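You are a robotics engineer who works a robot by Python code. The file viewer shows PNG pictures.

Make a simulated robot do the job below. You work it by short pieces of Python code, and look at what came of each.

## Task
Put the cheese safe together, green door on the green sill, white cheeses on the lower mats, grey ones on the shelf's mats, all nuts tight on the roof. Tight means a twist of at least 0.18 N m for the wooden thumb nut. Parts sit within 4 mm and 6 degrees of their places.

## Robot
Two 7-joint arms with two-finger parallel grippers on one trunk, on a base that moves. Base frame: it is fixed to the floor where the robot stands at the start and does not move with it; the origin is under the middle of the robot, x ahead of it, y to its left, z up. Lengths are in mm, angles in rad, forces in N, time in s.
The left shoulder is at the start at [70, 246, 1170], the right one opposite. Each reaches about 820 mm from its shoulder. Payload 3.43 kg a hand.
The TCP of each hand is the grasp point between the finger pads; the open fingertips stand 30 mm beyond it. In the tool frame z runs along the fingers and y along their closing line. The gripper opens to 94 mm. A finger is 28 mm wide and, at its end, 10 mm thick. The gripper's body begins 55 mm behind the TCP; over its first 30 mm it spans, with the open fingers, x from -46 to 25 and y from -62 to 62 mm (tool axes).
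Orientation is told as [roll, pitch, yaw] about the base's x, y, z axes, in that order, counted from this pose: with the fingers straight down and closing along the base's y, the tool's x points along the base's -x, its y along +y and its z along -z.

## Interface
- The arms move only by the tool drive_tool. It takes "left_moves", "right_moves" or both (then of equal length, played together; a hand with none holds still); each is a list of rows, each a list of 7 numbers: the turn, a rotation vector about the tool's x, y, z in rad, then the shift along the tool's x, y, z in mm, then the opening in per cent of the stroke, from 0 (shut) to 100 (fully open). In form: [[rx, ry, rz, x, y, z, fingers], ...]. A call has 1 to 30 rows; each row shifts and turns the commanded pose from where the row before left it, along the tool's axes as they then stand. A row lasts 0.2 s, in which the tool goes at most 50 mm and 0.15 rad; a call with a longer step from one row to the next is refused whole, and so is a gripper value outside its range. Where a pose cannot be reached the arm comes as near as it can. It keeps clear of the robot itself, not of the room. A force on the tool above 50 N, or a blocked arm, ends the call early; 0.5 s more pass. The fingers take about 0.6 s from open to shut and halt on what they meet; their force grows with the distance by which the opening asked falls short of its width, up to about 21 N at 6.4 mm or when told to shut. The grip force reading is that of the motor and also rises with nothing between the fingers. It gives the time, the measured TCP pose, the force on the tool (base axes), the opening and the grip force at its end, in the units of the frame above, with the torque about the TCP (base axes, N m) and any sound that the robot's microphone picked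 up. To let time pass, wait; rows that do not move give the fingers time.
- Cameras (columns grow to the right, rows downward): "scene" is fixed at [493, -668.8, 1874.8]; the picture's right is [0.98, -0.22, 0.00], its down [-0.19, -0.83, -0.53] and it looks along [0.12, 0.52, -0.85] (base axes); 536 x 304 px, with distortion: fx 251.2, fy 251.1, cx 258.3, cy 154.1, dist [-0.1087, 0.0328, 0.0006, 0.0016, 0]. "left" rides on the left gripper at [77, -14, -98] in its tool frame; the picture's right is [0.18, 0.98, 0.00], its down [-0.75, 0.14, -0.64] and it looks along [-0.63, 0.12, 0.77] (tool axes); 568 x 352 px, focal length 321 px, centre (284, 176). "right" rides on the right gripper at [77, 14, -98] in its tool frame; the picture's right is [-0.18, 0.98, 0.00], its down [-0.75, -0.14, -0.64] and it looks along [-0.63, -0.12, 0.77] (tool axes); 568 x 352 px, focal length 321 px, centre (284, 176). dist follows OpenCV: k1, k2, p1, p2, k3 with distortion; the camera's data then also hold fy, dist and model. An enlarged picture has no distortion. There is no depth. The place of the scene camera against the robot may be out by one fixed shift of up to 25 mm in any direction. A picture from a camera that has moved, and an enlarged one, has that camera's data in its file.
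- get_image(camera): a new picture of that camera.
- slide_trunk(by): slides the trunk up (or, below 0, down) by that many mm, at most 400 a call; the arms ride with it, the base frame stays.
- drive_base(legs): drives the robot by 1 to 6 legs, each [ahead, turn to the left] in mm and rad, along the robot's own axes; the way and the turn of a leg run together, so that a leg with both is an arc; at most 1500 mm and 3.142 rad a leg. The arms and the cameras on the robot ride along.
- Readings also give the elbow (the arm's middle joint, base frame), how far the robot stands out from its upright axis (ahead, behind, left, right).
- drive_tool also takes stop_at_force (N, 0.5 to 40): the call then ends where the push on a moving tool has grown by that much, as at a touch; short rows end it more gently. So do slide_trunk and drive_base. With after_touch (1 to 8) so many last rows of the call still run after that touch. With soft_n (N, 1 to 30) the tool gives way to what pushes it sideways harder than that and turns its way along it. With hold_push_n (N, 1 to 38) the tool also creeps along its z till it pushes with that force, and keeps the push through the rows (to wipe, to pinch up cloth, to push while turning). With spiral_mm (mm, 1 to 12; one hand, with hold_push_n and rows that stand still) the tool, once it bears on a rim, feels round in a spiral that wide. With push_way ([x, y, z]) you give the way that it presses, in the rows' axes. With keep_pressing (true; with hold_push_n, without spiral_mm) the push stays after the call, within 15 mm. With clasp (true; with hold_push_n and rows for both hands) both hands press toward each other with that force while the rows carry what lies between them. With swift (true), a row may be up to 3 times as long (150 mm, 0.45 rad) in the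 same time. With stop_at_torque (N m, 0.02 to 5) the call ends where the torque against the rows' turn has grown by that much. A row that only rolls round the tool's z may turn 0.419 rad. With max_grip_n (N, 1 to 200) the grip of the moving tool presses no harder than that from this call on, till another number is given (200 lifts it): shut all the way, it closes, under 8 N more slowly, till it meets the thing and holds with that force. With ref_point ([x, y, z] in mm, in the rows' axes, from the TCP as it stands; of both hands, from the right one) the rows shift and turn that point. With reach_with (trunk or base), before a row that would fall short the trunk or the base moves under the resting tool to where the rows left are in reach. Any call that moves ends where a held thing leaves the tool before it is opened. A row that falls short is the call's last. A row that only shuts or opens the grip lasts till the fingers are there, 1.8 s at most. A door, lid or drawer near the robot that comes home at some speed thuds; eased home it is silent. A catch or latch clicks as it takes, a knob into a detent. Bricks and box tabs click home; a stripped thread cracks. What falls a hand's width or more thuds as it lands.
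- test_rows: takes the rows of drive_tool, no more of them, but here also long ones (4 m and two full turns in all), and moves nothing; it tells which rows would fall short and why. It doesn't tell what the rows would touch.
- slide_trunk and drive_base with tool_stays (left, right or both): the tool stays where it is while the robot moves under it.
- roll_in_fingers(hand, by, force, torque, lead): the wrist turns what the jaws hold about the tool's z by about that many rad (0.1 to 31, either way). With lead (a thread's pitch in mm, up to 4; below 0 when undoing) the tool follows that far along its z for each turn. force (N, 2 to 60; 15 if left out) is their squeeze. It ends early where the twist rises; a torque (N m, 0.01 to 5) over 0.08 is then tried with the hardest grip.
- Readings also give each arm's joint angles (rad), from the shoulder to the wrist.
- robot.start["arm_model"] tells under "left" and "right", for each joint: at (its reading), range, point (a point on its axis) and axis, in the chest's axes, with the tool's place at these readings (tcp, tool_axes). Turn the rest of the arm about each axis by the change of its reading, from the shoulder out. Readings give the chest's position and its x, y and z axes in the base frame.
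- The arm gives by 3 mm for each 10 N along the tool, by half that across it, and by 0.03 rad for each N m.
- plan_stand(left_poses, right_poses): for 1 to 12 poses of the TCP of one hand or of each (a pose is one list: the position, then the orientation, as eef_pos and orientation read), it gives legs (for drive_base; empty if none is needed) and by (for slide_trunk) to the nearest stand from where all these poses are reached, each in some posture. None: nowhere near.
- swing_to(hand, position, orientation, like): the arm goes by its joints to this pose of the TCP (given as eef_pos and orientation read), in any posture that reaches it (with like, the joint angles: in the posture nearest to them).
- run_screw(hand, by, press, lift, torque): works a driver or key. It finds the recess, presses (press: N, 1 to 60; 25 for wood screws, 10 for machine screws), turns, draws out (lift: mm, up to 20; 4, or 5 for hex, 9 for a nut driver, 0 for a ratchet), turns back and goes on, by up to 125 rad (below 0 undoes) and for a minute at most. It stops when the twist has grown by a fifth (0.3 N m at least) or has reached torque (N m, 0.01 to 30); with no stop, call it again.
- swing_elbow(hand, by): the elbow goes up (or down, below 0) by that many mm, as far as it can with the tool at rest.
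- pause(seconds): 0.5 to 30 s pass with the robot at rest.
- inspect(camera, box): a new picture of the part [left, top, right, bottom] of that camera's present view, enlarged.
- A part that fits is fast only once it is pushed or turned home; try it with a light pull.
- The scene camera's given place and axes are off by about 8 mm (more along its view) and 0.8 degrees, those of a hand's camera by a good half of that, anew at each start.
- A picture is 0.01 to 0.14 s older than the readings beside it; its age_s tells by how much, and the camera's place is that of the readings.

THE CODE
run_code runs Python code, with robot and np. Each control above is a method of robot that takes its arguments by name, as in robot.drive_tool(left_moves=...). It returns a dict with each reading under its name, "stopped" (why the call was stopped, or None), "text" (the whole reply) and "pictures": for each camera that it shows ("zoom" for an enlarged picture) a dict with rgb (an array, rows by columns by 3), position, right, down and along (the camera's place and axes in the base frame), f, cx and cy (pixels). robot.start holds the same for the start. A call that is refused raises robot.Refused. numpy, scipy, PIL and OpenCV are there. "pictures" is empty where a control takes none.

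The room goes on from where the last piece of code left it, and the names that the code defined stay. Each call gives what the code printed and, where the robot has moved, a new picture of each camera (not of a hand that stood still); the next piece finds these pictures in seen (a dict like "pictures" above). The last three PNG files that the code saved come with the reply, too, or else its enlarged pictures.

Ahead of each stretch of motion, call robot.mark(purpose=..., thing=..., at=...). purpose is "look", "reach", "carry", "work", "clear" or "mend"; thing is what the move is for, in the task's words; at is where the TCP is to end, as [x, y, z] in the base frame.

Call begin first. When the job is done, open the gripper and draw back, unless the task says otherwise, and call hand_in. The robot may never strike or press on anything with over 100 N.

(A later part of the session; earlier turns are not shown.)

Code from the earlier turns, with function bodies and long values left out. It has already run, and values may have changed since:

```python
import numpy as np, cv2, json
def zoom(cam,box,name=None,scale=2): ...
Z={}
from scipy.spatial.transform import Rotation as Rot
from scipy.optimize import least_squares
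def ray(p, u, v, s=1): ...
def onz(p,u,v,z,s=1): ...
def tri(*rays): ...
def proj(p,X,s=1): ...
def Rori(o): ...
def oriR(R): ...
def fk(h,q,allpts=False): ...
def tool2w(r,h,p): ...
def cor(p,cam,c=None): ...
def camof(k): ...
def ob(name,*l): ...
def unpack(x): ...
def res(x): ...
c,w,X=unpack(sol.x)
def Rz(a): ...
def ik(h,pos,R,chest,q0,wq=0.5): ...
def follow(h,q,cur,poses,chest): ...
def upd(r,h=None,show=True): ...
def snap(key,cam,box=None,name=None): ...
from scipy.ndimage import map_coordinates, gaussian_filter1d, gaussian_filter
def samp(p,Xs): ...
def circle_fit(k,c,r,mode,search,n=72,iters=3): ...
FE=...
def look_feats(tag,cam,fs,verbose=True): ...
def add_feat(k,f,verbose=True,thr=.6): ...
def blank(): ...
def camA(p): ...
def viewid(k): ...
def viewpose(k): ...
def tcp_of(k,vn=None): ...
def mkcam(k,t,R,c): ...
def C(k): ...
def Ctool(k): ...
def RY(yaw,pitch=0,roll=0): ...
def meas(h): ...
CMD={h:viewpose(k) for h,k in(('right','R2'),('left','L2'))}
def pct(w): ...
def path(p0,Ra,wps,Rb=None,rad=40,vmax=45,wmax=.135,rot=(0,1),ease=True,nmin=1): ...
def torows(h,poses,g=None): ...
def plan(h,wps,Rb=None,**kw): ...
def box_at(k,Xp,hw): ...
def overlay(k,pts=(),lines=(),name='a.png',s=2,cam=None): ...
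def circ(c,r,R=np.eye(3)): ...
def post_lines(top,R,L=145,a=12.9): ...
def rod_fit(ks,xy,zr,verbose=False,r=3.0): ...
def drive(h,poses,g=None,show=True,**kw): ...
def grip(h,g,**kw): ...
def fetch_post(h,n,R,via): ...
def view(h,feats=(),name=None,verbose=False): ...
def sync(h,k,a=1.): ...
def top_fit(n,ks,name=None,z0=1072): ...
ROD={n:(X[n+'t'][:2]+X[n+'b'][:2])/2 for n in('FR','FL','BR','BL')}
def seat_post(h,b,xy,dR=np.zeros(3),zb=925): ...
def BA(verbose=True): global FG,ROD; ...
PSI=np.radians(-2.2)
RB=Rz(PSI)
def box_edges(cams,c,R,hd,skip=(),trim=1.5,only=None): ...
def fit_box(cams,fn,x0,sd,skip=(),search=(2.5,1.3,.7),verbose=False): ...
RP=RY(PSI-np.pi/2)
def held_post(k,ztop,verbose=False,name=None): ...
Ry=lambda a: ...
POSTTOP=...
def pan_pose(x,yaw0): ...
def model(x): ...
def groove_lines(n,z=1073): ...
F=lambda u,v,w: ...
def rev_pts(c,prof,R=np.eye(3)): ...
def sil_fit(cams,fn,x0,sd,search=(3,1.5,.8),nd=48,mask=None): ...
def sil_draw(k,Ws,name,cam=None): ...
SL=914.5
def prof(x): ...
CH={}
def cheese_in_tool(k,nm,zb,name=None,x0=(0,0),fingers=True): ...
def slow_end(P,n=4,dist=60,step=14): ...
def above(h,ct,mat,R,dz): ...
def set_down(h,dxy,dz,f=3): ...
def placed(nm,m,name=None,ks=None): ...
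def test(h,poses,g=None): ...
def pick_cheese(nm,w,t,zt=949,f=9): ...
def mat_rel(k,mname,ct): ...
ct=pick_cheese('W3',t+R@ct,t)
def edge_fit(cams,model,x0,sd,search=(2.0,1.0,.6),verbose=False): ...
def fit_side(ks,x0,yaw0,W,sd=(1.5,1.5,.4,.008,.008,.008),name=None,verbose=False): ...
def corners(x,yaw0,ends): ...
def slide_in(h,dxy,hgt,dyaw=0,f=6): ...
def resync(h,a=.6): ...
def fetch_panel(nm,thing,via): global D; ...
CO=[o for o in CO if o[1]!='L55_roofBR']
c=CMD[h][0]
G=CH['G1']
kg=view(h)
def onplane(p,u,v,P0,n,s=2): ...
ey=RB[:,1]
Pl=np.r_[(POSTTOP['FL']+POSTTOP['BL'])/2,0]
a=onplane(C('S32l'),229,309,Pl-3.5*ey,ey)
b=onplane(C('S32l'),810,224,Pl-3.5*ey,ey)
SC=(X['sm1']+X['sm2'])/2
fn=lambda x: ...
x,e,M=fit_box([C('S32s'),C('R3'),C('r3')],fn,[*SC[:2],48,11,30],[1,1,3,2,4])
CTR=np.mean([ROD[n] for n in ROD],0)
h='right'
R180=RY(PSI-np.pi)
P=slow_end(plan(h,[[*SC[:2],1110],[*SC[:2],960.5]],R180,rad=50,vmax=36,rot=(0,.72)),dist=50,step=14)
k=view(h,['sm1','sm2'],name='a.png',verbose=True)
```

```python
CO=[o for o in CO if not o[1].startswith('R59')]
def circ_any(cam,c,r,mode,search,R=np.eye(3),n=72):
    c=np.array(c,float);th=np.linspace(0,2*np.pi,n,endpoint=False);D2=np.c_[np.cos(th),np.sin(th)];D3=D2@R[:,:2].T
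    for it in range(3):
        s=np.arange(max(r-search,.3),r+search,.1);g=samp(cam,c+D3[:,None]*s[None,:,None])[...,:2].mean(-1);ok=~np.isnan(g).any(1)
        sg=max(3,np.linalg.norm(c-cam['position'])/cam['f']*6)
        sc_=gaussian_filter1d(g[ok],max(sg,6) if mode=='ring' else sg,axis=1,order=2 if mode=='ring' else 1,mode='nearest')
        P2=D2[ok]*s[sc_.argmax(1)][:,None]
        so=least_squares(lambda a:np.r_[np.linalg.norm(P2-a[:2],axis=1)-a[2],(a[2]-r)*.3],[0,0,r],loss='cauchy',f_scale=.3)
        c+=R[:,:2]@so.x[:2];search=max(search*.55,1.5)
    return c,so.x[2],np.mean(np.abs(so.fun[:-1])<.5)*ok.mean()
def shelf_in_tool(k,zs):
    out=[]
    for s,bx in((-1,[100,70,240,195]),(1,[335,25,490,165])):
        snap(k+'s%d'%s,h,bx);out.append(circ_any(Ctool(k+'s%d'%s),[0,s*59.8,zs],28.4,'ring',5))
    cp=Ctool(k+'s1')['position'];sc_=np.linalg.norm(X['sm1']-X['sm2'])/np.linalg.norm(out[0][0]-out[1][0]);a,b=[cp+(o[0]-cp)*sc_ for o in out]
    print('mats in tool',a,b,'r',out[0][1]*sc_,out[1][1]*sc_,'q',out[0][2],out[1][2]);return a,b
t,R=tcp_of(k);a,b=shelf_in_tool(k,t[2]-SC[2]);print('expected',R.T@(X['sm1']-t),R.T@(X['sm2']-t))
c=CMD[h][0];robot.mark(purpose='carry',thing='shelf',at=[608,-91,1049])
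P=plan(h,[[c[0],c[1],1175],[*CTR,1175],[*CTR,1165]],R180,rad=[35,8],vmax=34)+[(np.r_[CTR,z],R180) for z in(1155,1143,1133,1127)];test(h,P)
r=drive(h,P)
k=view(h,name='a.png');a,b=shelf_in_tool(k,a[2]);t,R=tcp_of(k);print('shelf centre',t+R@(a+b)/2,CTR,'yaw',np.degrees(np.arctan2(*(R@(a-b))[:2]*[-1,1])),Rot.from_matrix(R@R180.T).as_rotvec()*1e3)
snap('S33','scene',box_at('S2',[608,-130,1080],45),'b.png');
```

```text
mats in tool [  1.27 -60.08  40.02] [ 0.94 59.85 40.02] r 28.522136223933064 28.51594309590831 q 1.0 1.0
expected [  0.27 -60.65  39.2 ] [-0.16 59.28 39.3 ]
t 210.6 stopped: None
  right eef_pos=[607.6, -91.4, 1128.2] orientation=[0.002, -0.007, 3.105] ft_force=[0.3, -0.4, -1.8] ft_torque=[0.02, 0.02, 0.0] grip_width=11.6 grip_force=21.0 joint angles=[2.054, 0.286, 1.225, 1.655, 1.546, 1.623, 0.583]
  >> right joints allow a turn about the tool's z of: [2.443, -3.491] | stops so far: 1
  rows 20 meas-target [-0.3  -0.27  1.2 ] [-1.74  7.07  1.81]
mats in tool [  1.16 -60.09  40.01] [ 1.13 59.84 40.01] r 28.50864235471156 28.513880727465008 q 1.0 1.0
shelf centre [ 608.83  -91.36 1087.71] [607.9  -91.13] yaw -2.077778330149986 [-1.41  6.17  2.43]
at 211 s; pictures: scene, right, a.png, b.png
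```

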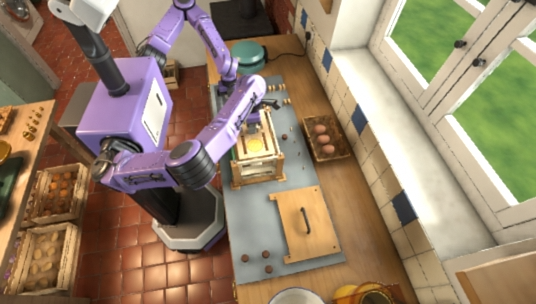

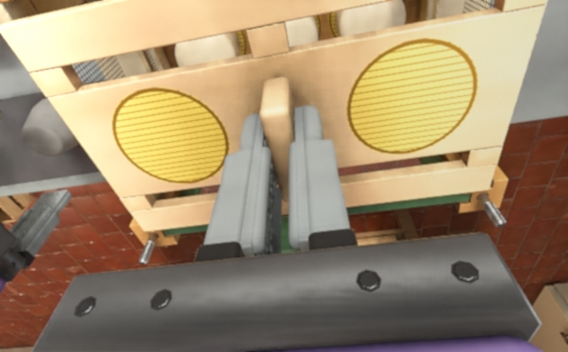

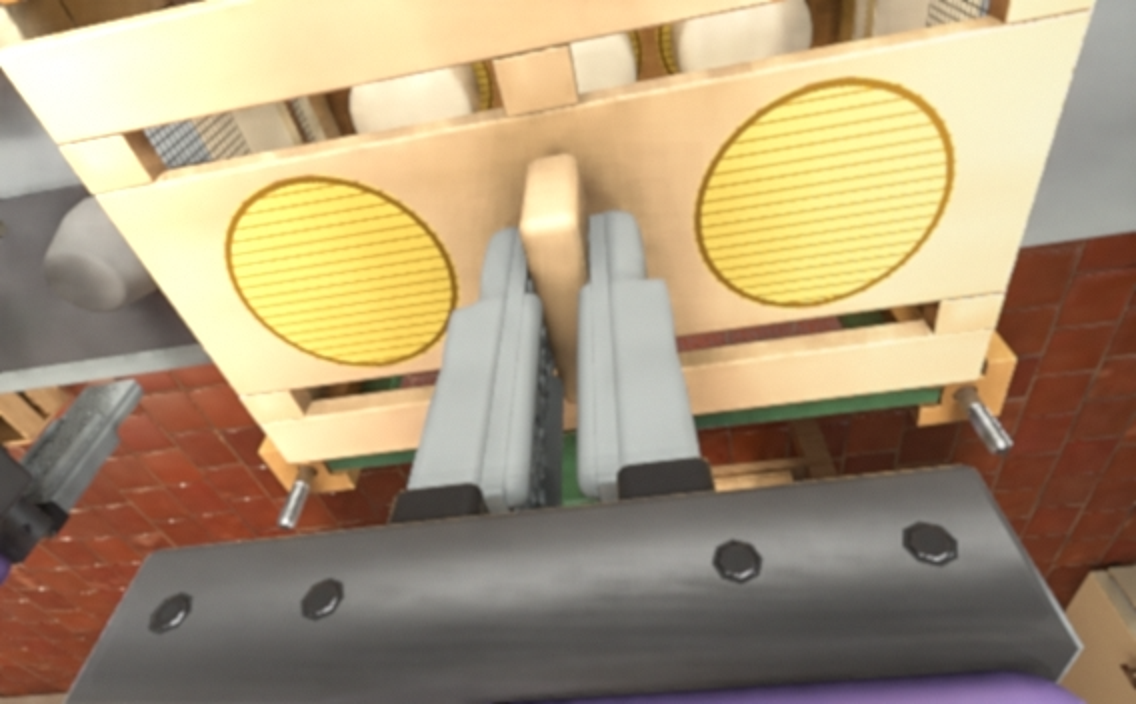

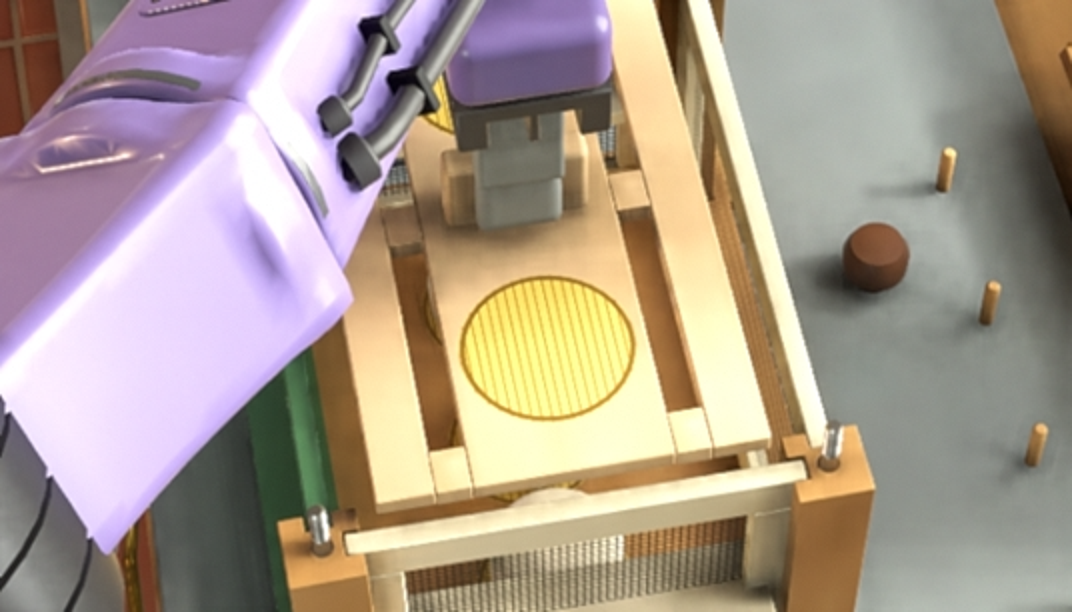

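```python
mb=t+R@b;o=circ_any(C('S33'),mb,28.4,'ring',5);print(o,mb)
cs=t+R@(a+b)/2+(o[0]-mb)*.5;d=CTR-cs[:2];print(d)
c,Q=CMD[h];Q=Rot.from_rotvec([0,-.002,-.002]).as_matrix()@Q;aa=c+[d[0],d[1],-4]
P=[(aa,Q)]+path(aa,Q,[[*aa[:2],c[2]-(1087.7-1009.5)-5]],vmax=20,ease=False)
r=drive(h,P,stop_at_force=5)
k=view(h,name='a.png');a,b=shelf_in_tool(k,a[2]);t,R=tcp_of(k);print('shelf centre',t+R@(a+b)/2)
```

```text
(array([ 606.01, -151.43, 1087.81]), np.float64(28.547328963385933), np.float64(1.0)) [ 606.65 -151.28 1087.81]
[-0.6  0.3]
t 214.6 stopped: stopped in row 5 (right hand): the force on the tool changed by as much as was asked; the commanded pose now lies on the row's line, as far along as the tool got
  right eef_pos=[606.4, -91.2, 1052.4] orientation=[0.003, 0.002, 3.105] ft_force=[0.0, -0.5, -1.2] ft_torque=[0.0, 0.01, -0.04] grip_width=11.6 grip_force=20.5 joint angles=[1.927, 0.271, 1.164, 1.682, 1.466, 1.477, 0.696]
  >> right joints allow a turn about the tool's z of: [2.269, -3.665] | stops so far: 1 | stopped in row 5 (right hand): the force on the tool changed by as much as was asked; the commanded pose now lies on the row's line, as far along as the tool got
  rows 5 meas-target [-0.9  -0.37  8.6 ] [-3.08  0.12  3.8 ]
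mats in tool [  0.9  -60.14  39.92] [ 1.05 59.79 39.92] r 28.57672514798393 28.543400052388243 q 1.0 1.0
shelf centre [ 607.83  -91.11 1012.2 ]
at 215 s; pictures: scene, right, a.png
```

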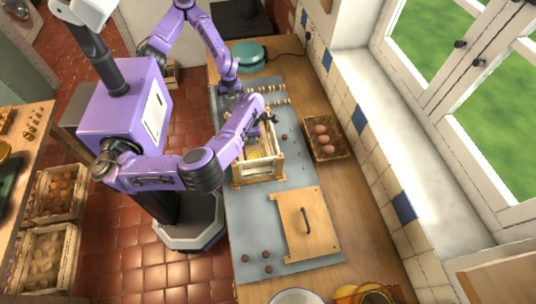

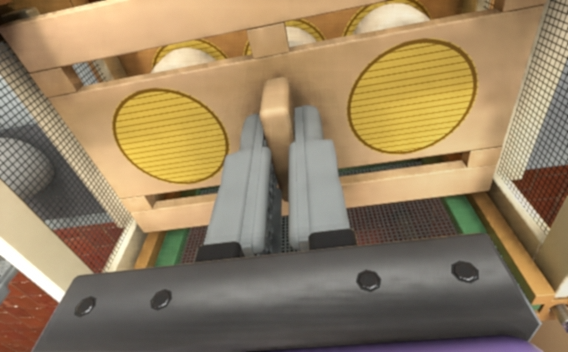

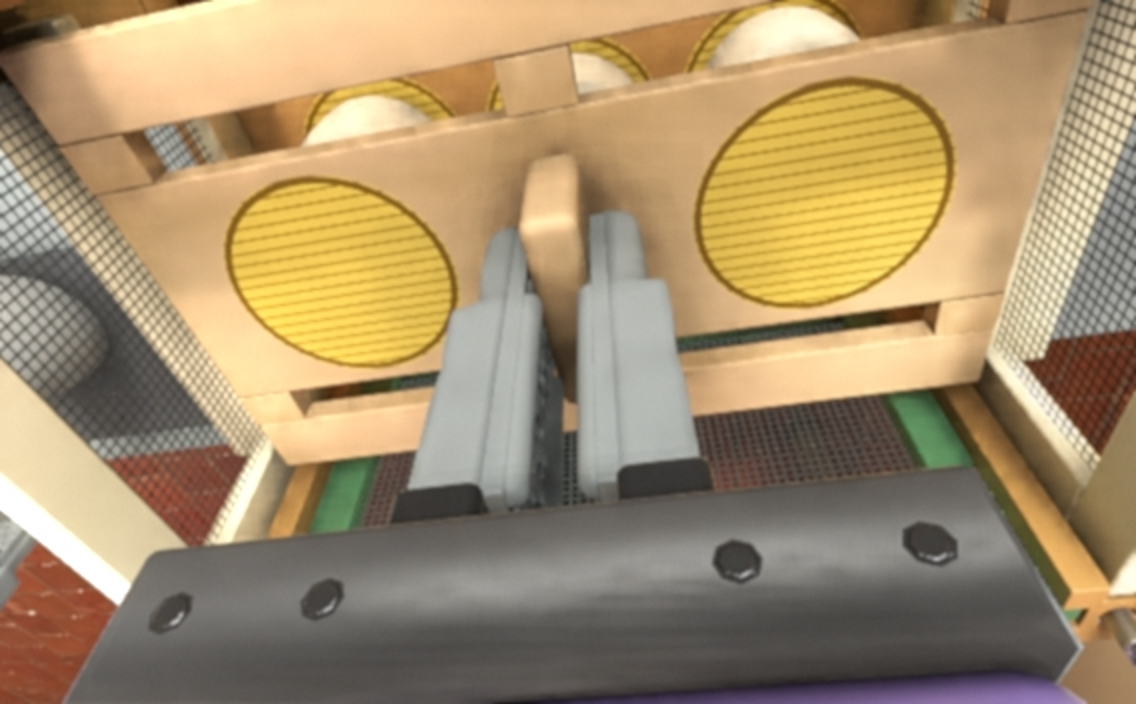

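```python
robot.mark(purpose='clear',thing='shelf',at=[608,-91,1160])
grip(h,pct(40),show=False);resync(h)
RC=np.mean([X['roof'+n] for n in('FL','FR','BL','BR')],0);c=CMD[h][0];print(RC)
robot.mark(purpose='reach',thing='roof',at=[*RC[:2].round(),975])
P=slow_end(plan(h,[[c[0],c[1],1165],[*RC[:2],1165],[*RC[:2],1045]],RP,rad=[30,50],vmax=38,rot=(.2,.8)),dist=30,step=20);test(h,P)
r=drive(h,P)
kroof=view(h,['roofFL','roofFR','roofBL','roofBR'],name='a.png',verbose=True)
SM={}
for n,s in(('L',1),('R',-1)):
    m=np.r_[CTR+s*59.95*RB[:2,1],1011.5];snap('S34'+n,'scene',box_at('S2',m,12));o=circ_any(C('S34'+n),m,28.4,'ring',5);SM[n]=o[0];print(n,o,m)
snap('S34','scene',box_at('S2',[608,-91,1020],55),'b.png')
snap('S34h','scene',box_at('S2',RC+[0,0,20],20),'c.png');
```

```text
[ 730.74 -425.76  923.46]
t 220.2 stopped: None
  right eef_pos=[729.5, -425.9, 1043.0] orientation=[-0.003, -0.002, -1.609] ft_force=[-0.6, 0.3, -0.1] ft_torque=[0.01, 0.01, 0.02] grip_width=40.5 grip_force=0.0 joint angles=[1.819, 0.545, 0.984, 0.967, 1.539, 1.595, -1.904]
  >> right joints allow a turn about the tool's z of: [4.887, -1.047] | stops so far: 1
  rows 21 meas-target [-1.24 -0.14 -2.  ] [-1.88  3.07  0.19]
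R63_roofFR roofFR [-3.43 -0.8   0.  ] r 4.15 q 0.57 False
R63_roofBR roofBR [-0.59 -0.81  0.  ] r 3.97 q 1.00 True
L (array([ 609.32,  -30.32, 1011.5 ]), np.float64(28.558055761163487), np.float64(1.0)) [ 610.2   -31.22 1011.5 ]
R (array([ 605.16, -150.16, 1011.5 ]), np.float64(28.550428924331914), np.float64(0.8194444444444444)) [ 605.6  -151.03 1011.5 ]
at 220 s; pictures: scene, right, a.png, b.png, c.png
```

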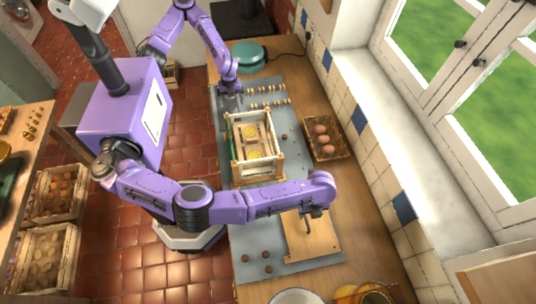

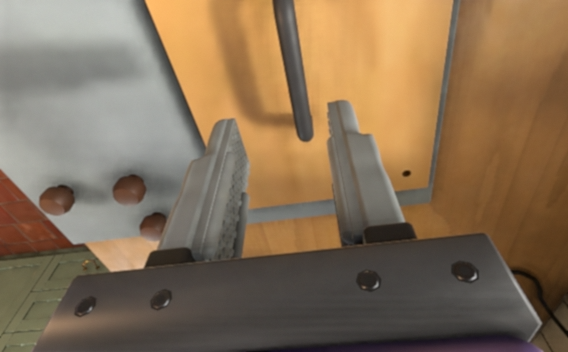

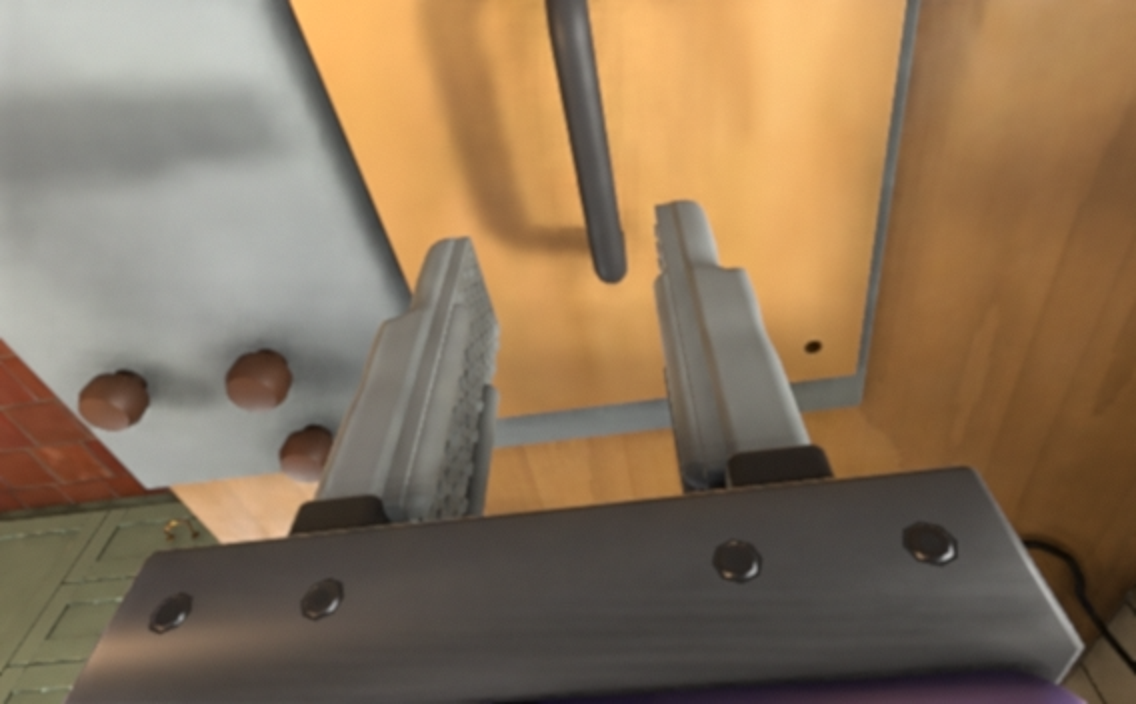

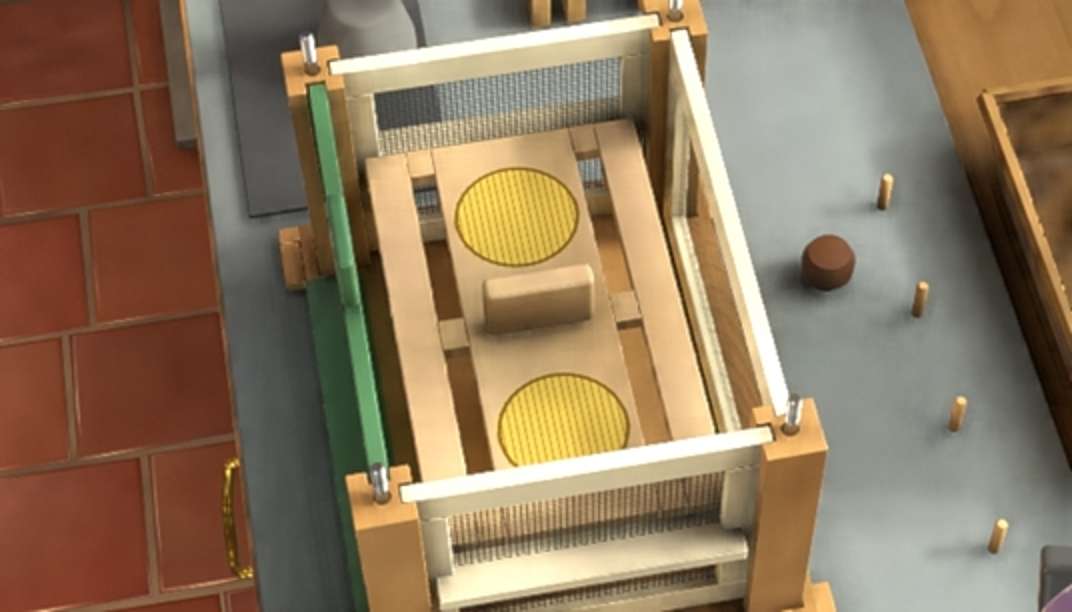

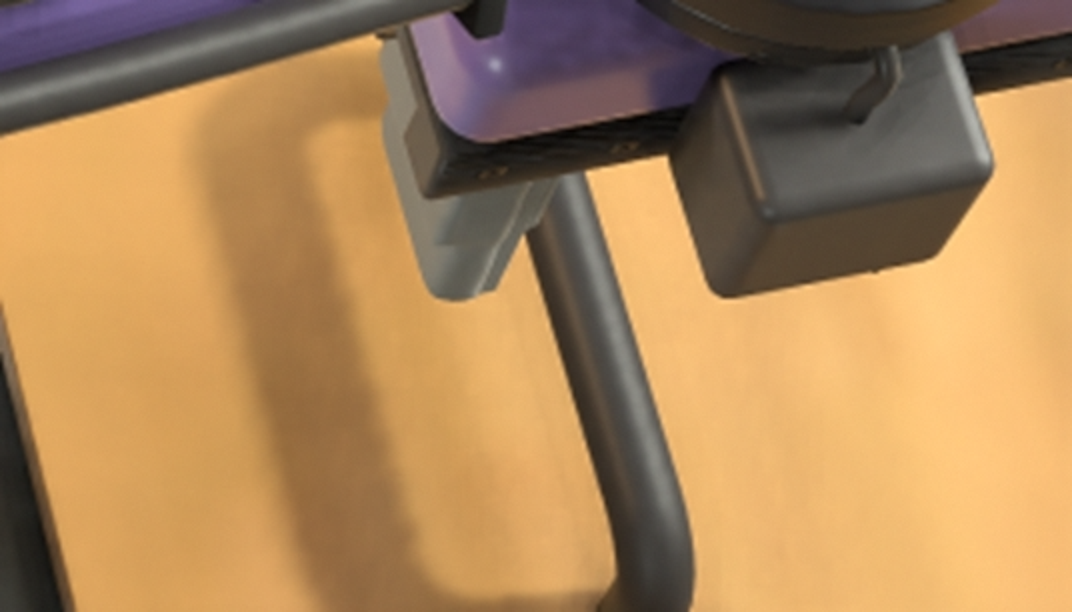

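```python
h='left'
def prof(x):
    H,r0,r1,r2=x
    if H>42: return [(r0,0),(r1,4),(r1-.2,8),((r1+r2)/2+1.2,H*.53),(r2,H*.95),(r2-1.8,H)]
    return [(r0,0),((r0+r1*3)/4,H*.12),(r1,H*.35),((r1*1.2+r2*.8)/2,H*.72),(r2,H*.95),(r2-2,H)]
snap(kg+'c',h,[200,10,380,170])
fn=lambda x:rev_pts(np.r_[x[:2],SL],prof(x[2:]))
ks=[kg+'c','l2','mat','L47','L21'];print([(q,camof(q)) for q in ks])
x,e,n=sil_fit([C(q) for q in ks],fn,[565.6,169.5,49,25,27,17.5],[2,2,2,2,2,2],search=(3,2,1.2,.8));print(x,e,n);CH['G1']=x;CH['G2'][2:]=x[2:]
sil_draw(kg+'c',[fn(x)],'a.png');sil_draw('L47',[fn(x)],'b.png')
t,R=tcp_of(kg);ct=cheese_in_tool(kg+'c','G1',t[2]-SL,None,fingers=False);print(t+R@ct)
```

```text
[('L57c', 'left'), ('l2', 'left'), ('mat', 'scene'), ('L47', 'scene'), ('L21', 'left')]
Traceback (most recent call last):
  File "code75", line 10, in <module>
    x,e,n=sil_fit([C(q) for q in ks],fn,[565.6,169.5,49,25,27,17.5],[2,2,2,2,2,2],search=(3,2,1.2,.8));print(x,e,n);CH['G1']=x;CH['G2'][2:]=x[2:]
                   ~^^^
  File "code14", line 22, in C
    return cor(Z[k],h) if h=='scene' else mkcam(k,*tcp_of(k),CAL[h])
               ~^^^
KeyError: 'L47'
at 220 s; pictures: 479_zoom.png
```

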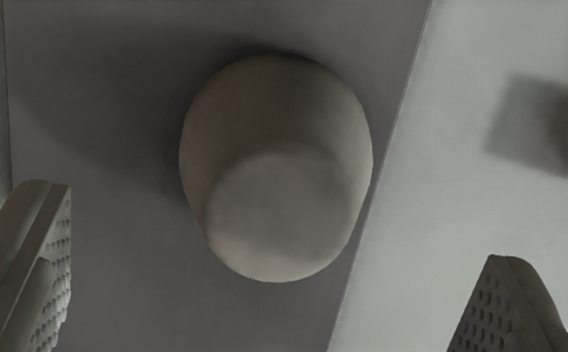

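```python
k1='L48' if 'L48' in Z else 'L46'
ks=[kg+'c','l2','mat',k1,'L21'];print(ks)
x,e,n=sil_fit([C(q) for q in ks],fn,[565.6,169.5,49,25,27,17.5],[2,2,2,2,2,2],search=(3,2,1.2,.8));print(x,e,n);CH['G1']=x;CH['G2'][2:]=x[2:]
sil_draw(kg+'c',[fn(x)],'a.png');sil_draw(k1,[fn(x)],'b.png')
t,R=tcp_of(kg);ct=cheese_in_tool(kg+'c','G1',t[2]-SL,None,fingers=False);print(t+R@ct)
```

```text
['L57c', 'l2', 'mat', 'L48', 'L21']
[565.17 169.71  45.05  26.1   27.48  19.11] [0.07 0.08 0.32 0.23 0.08 0.19] 181
G1 in tool [ -0.49   1.23 101.14   0.18] [0.24 0.1 ] 67
[564.3  169.48 914.57]
at 220 s; pictures: a.png, b.png
```

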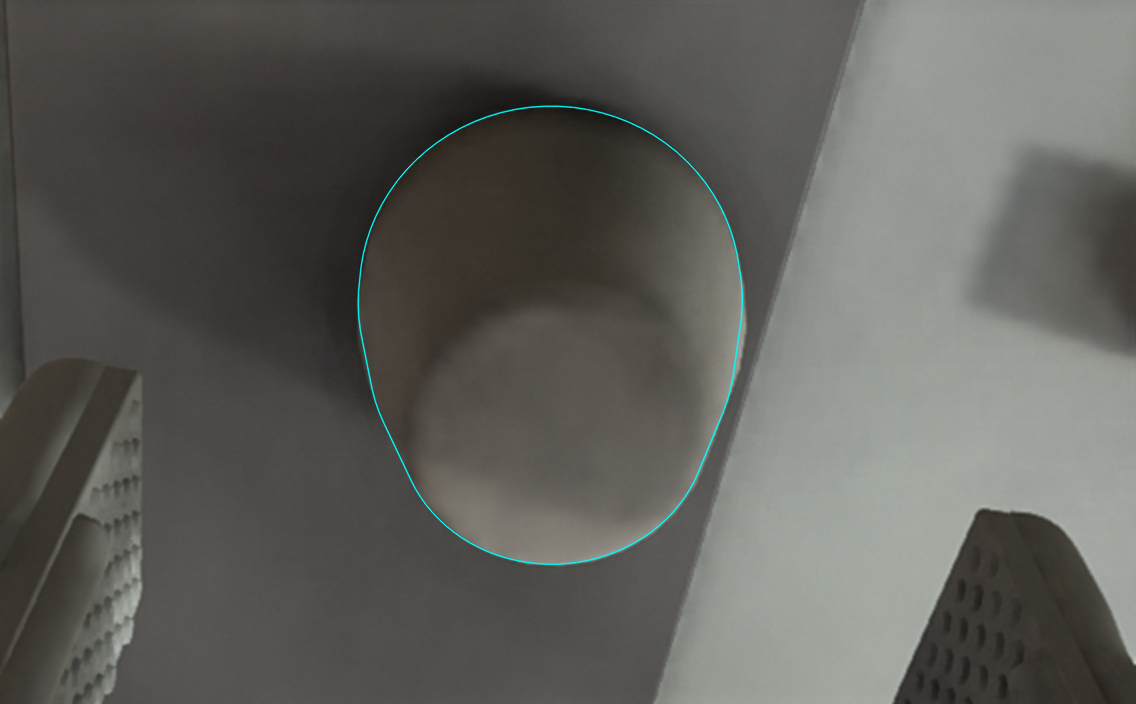

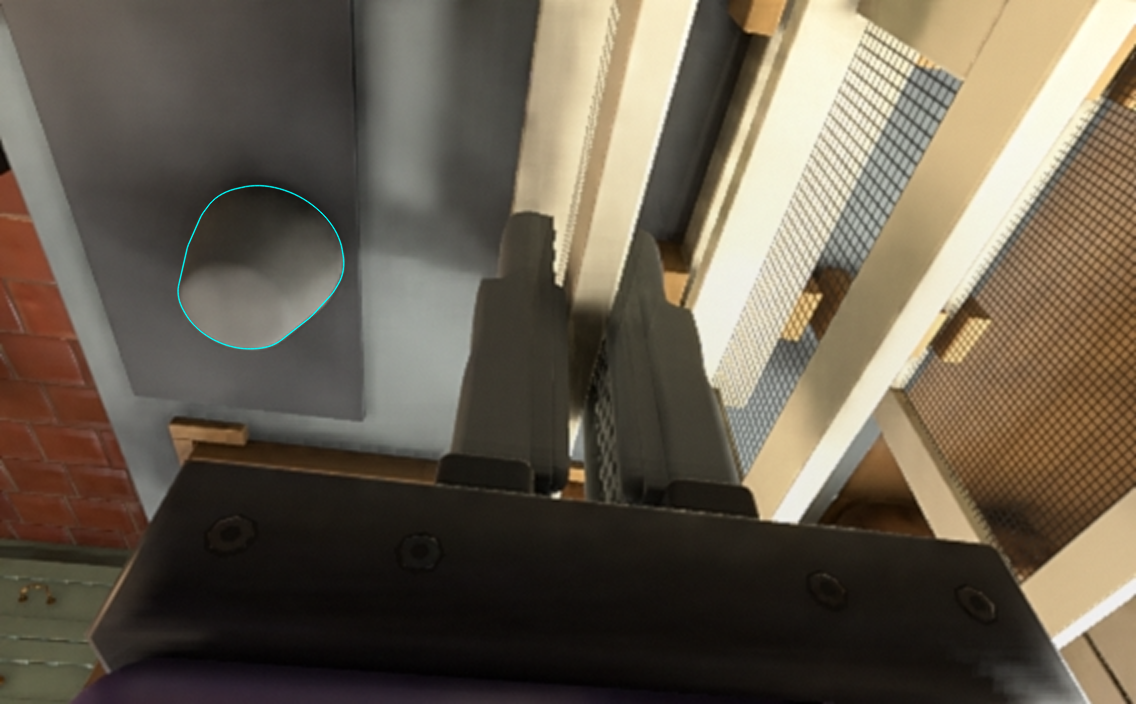

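```python
for n in SM: SM[n]=SM[n]+[0,-.4,.6];FE['shelf'+n]=(SM[n],28.5,'ring')
robot.mark(purpose='reach',thing='grey cheese',at=[565,170,948])
ct=pick_cheese('G1',t+R@ct,t,zt=947.5,f=10)
m=SM['R'];e=above(h,ct,m,RP,14);c=CMD[h][0]
robot.mark(purpose='carry',thing='grey cheese',at=[*m[:2].round(),1045])
P=slow_end(plan(h,[[c[0]+5,c[1],1155],[606,0,1155],[*e[:2],1155],e],RP,rad=[45,40,35],vmax=32));test(h,P);print(len(P))
r=drive(h,P)
k=view(h);snap(k+'c',h,[200,40,380,250]);ct=cheese_in_tool(k+'c','G1',ct[2],'b.png',x0=ct[:2]);d,dz=mat_rel(k,'shelfR',ct)
```

```text
t 223.9 stopped: None
  left eef_pos=[564.5, 170.1, 947.4] orientation=[-0.009, 0.006, -1.614] ft_force=[0.2, -1.5, 0.5] ft_torque=[-0.01, 0.02, 0.03] grip_width=54.0 grip_force=10.3 joint angles=[2.124, 1.063, 0.586, 2.276, -1.342, -1.223, 0.038]
  >> left joints allow a turn about the tool's z of: [2.967, -5.061] | stops so far: 1
  rows 1 meas-target [-1.77  1.53  0.61] [ 6.36  8.75 -4.78]
G1 in tool [ 0.18 -0.17 32.02 -0.09] [0.4  0.26] 30
at [563.42 169.96 914.41]
23
t 229.0 stopped: None
  left eef_pos=[603.8, -150.0, 1057.8] orientation=[-0.008, 0.004, -1.614] ft_force=[0.3, -0.5, -0.9] ft_torque=[-0.01, 0.0, -0.01] grip_width=54.0 grip_force=9.9 joint angles=[2.089, -0.019, 0.976, 1.478, -0.548, -1.312, 0.131]
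  >> left joints allow a turn about the tool's z of: [4.014, -1.92] | stops so far: 1
  rows 23 meas-target [-1.52  0.74 -0.32] [ 4.32  7.83 -4.79]
G1 in tool [-0.04 -0.54 31.96  0.16] [0.39 0.23] 33
mat seen at [-0.4   0.45] inliers 1.0 shift needed [2.32 1.  ] height 12.30442938401336
at 229 s; pictures: scene, left, a.png, b.png
```

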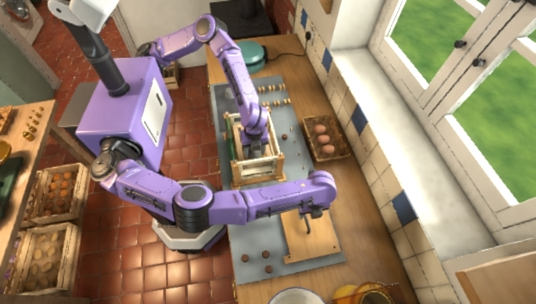

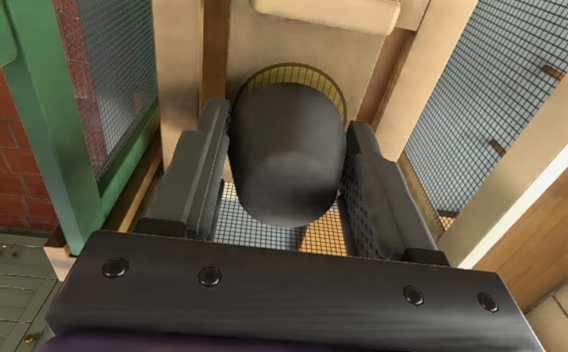

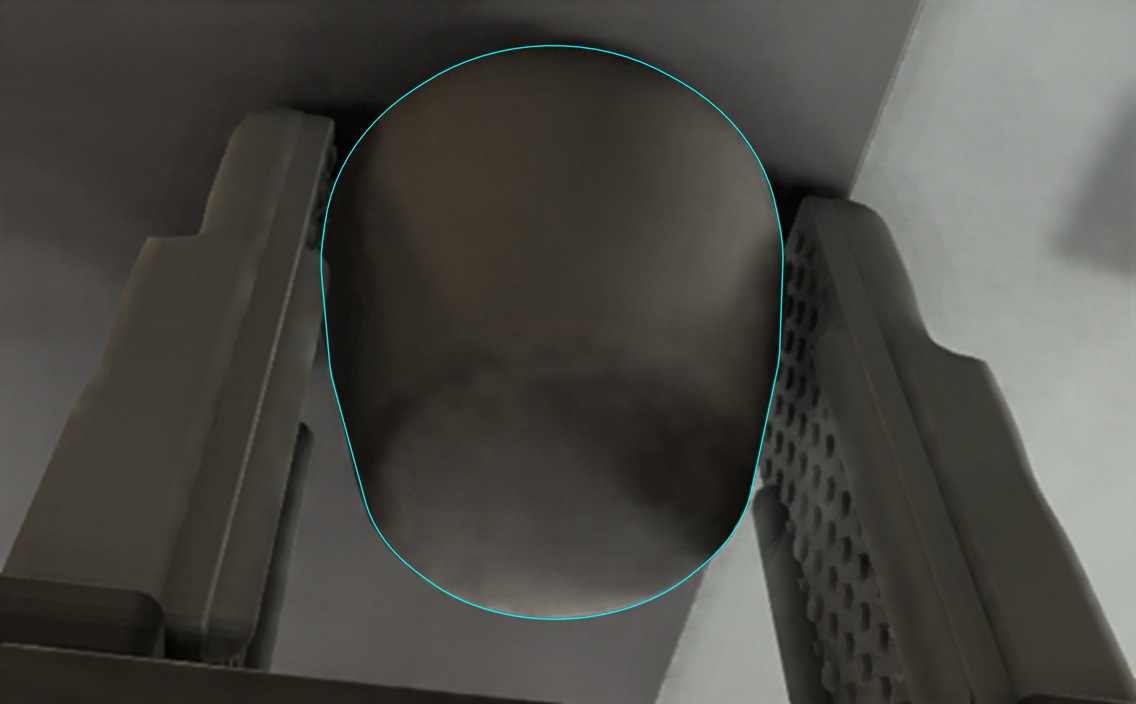

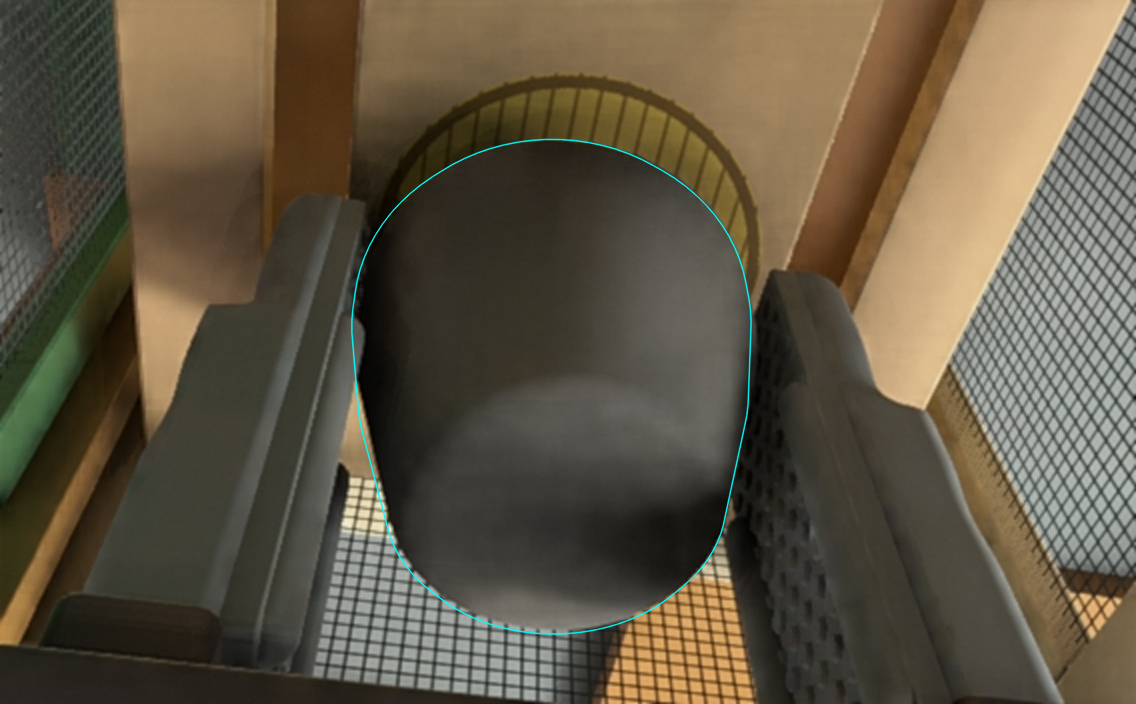

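```python
r=set_down(h,[2.0,1.0],dz)
robot.mark(purpose='clear',thing='grey cheese',at=[605,-150,1155])
grip(h,pct(74),show=False);resync(h,.8)
c=CMD[h][0];G=CH['G2'];G[1]+=1.5
robot.mark(purpose='reach',thing='grey cheese',at=[*G[:2].round(),948])
P=slow_end(plan(h,[[c[0],c[1],1155],[606,100,1155],[*G[:2],1140],[*G[:2],1015]],RP,rad=[35,50,45],vmax=36),dist=40,step=18);test(h,P)
r=drive(h,P,np.interp(np.arange(len(P)),[5,9],[pct(74),pct(86)]))
k=view(h);t,R=tcp_of(k);snap(k+'c',h,[190,0,390,200]);ct=cheese_in_tool(k+'c','G2',t[2]-SL,'a.png',fingers=False);print(t+R@ct,G[:2])
placed('G1',SM['R'],'b.png')
```

```text
t 230.0 stopped: None
  left eef_pos=[604.6, -148.8, 1043.9] orientation=[-0.008, 0.006, -1.614] ft_force=[0.8, 0.4, 0.1] ft_torque=[-0.01, 0.02, 0.01] grip_width=54.0 grip_force=10.1 joint angles=[2.054, -0.017, 0.97, 1.473, -0.588, -1.297, 0.133]
  >> left joints allow a turn about the tool's z of: [3.665, -1.92] | stops so far: 1
  rows 3 meas-target [-2.72  0.94  1.09] [ 6.32  7.75 -4.78]
t 235.5 stopped: None
  left eef_pos=[569.0, 295.1, 1014.3] orientation=[0.0, -0.002, -1.61] ft_force=[0.7, 0.6, -0.4] ft_torque=[-0.04, -0.01, -0.01] grip_width=85.9 grip_force=0.0 joint angles=[2.59, 1.922, 0.497, 2.325, -1.114, -2.122, -0.122]
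  >> left joints allow a turn about the tool's z of: [3.142, -3.142] | stops so far: 1
  rows 22 meas-target [ 0.34  1.82 -0.7 ] [-2.    0.08 -0.81]
G2 in tool [-0.42  1.82 98.98 -0.01] [0.25 0.1 ] 69
[569.53 294.62 914.58] [568.66 293.28]
G1 off its mat by [-0.04  0.36] [0.11 0.18] 36
at 235 s; pictures: scene, left, a.png, b.png
```

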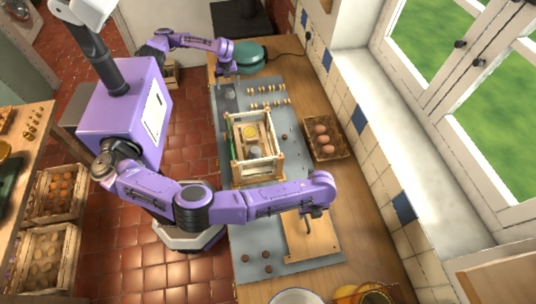

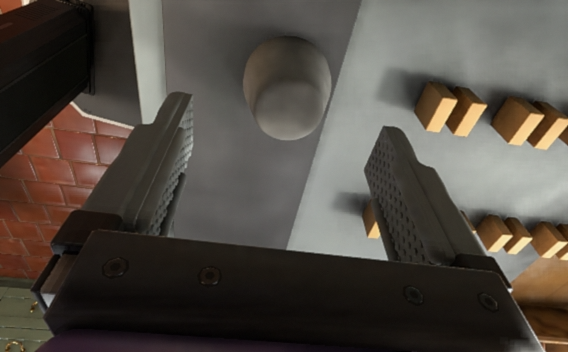

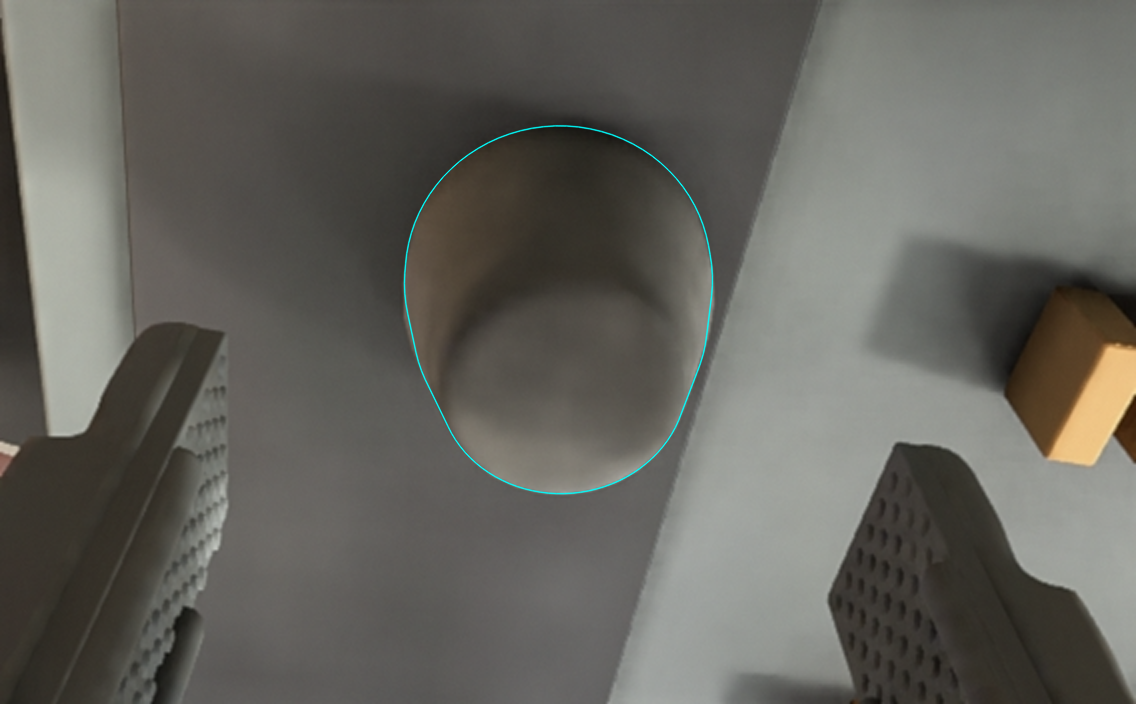

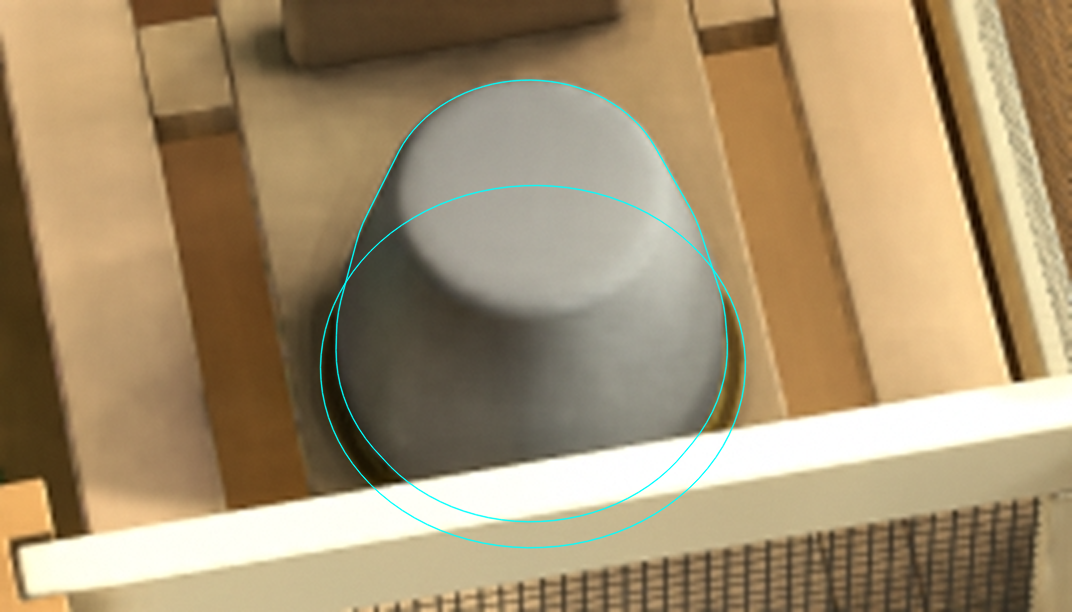

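```python
ct=pick_cheese('G2',t+R@ct,t,zt=948,f=10)
m=SM['L'];e=above(h,ct,m,RP,14);c=CMD[h][0]
robot.mark(purpose='carry',thing='grey cheese',at=[*m[:2].round(),1045])
P=slow_end(plan(h,[[c[0]+5,c[1],1155],[606,100,1155],[*e[:2],1155],e],RP,rad=[45,40,30],vmax=32));test(h,P);print(len(P))
r=drive(h,P)
k=view(h);snap(k+'c',h,[200,40,380,250]);ct=cheese_in_tool(k+'c','G2',ct[2],'a.png',x0=ct[:2]);d,dz=mat_rel(k,'shelfL',ct)
```

```text
t 239.0 stopped: None
  left eef_pos=[570.4, 295.8, 950.0] orientation=[0.0, -0.002, -1.612] ft_force=[-0.4, 0.1, -0.1] ft_torque=[0.01, 0.03, 0.01] grip_width=53.6 grip_force=10.3 joint angles=[2.656, 2.019, 0.265, 2.26, -1.382, -1.99, -0.248]
  >> left joints allow a turn about the tool's z of: [2.793, -3.316] | stops so far: 1
  rows 1 meas-target [0.01 3.07 0.57] [-2.    0.08 -2.81]
G2 in tool [-0.16  0.06 35.23  0.3 ] [0.39 0.24] 29
at [569.77 294.78 914.59]
23
t 244.2 stopped: None
  left eef_pos=[608.7, -28.7, 1061.6] orientation=[0.002, -0.002, -1.612] ft_force=[1.1, -0.4, -1.3] ft_torque=[0.02, -0.02, -0.03] grip_width=53.6 grip_force=10.0 joint angles=[2.121, 0.417, 0.988, 1.868, -0.775, -1.339, 0.175]
  >> left joints allow a turn about the tool's z of: [4.014, -3.665] | stops so far: 1
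  rows 23 meas-target [-0.56  1.86  0.27] [-2.08 -1.92 -2.8 ]
G2 in tool [ 0.02  0.17 35.21  0.23] [0.37 0.19] 34
mat seen at [-0.35  1.68] inliers 0.97 shift needed [0.57 0.16] height 14.114839833065048
at 244 s; pictures: scene, left, a.png
```

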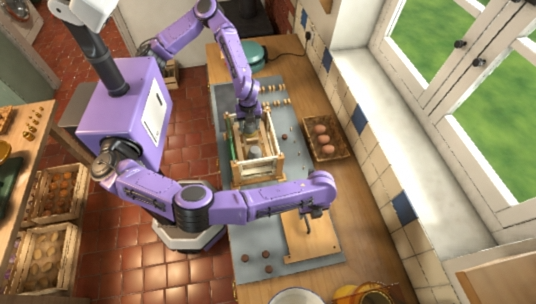

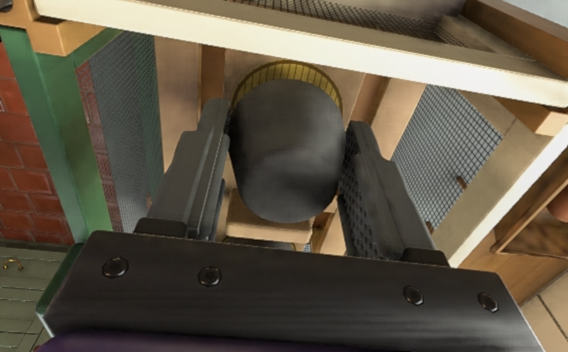

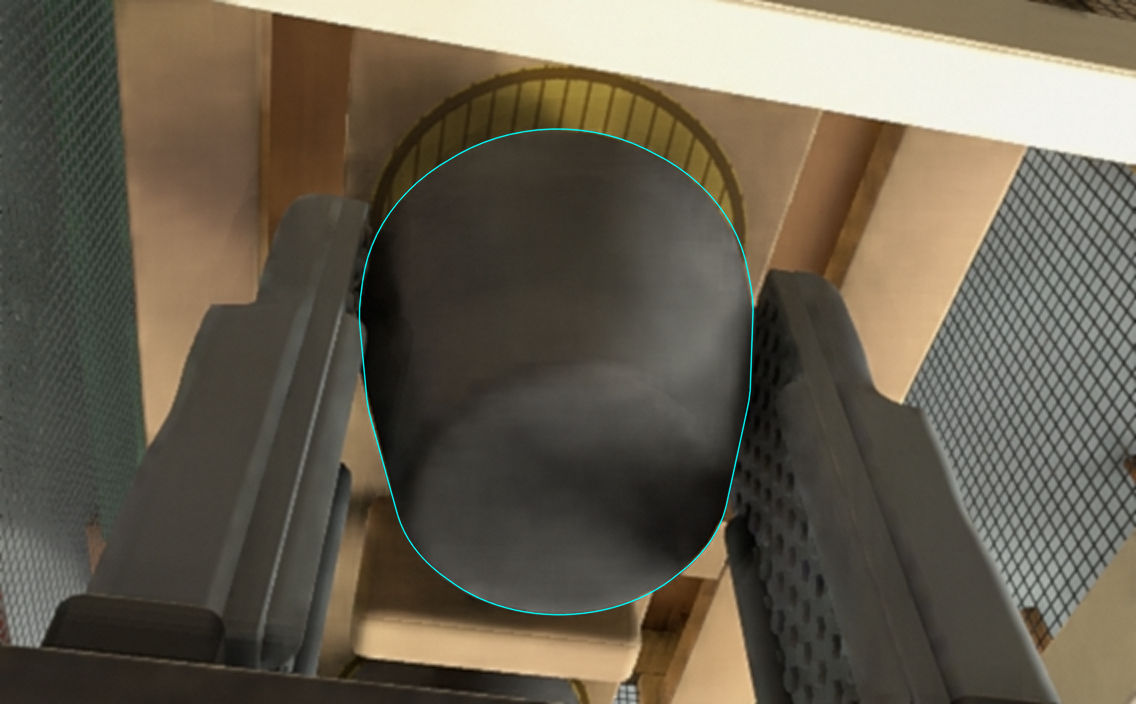

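```python
r=set_down(h,d,dz)
robot.mark(purpose='clear',thing='grey cheese',at=[609,-30,1160])
grip(h,pct(74),show=False);resync(h,.8)
snap('S35n','scene',box_at('S2',[768,-35,925],10));snap('S35m','scene',box_at('S2',[560,-530,925],26))
def nprof(x): H,r0,r1,r2=x;return [(r0,0),(r1,H*.3),(r1,H*.55),((r1+r2)/2+.5,H*.8),(r2,H)]
MZ=912.8;NUT={}
c=onz(C('posts'),390,296,935,2);print(c)
fn=lambda x:rev_pts(np.r_[x[:2],MZ],nprof(x[2:]))
ks=['posts','L19p','r1','L16']
x,e,n=sil_fit([C(q) for q in ks],fn,[c[0],c[1],22,11,13.5,10.5],[3,3,3,2,2,2],search=(3,2,1.2,.8));print(x,e,n);NUT['B']=x
sil_draw('L19p',[fn(x)],'a.png');sil_draw('posts',[fn(x)],'b.png')
for nm,(u,v) in(('1',(275,463)),('2',(399,437)),('3',(418,531))):
    c=onz(C('roof'),u,v,MZ+x[2],2)
    y,e,n=sil_fit([C(q) for q in('roof','r3',kroof,'S35m')],fn,[c[0],c[1],*x[2:]],[3,3,1,1,1,1],search=(3,2,1.2,.8));print(nm,y,e[:3],n);NUT[nm]=y
sil_draw('r3',[fn(NUT[n]) for n in'123'],'c.png')
```

```text
t 245.9 stopped: stopped in row 3 (left hand): the force on the tool changed by as much as was asked; the commanded pose now lies on the row's line, as far along as the tool got
  left eef_pos=[608.4, -28.9, 1045.5] orientation=[0.0, -0.002, -1.612] ft_force=[-0.8, 0.3, 0.7] ft_torque=[0.01, 0.02, 0.0] grip_width=53.6 grip_force=9.7 joint angles=[2.079, 0.417, 0.983, 1.868, -0.827, -1.316, 0.182]
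  >> left joints allow a turn about the tool's z of: [4.014, -3.665] | stops so far: 1 | stopped in row 3 (left hand): the force on the tool changed by as much as was asked; the commanded pose now lies on the row's line, as far along as the tool got
  rows 3 meas-target [-1.43  1.5   1.28] [-2.    0.08 -2.81]
[768.42 -32.25 935.  ]
[769.05 -32.49  20.36   8.45  12.35  13.14] [0.12 0.09 0.36 0.22 0.12 0.14] 180
1 [ 487.11 -506.1    22.99    8.15   13.74   10.84] [0.07 0.07 0.35] 168
2 [ 562.11 -509.44   20.65    8.47   12.96   12.89] [0.09 0.1  0.3 ] 179
3 [ 560.17 -561.78   19.81    8.82   12.72   13.68] [0.08 0.09 0.25] 173
at 246 s; pictures: scene, left, a.png, b.png, c.png
```

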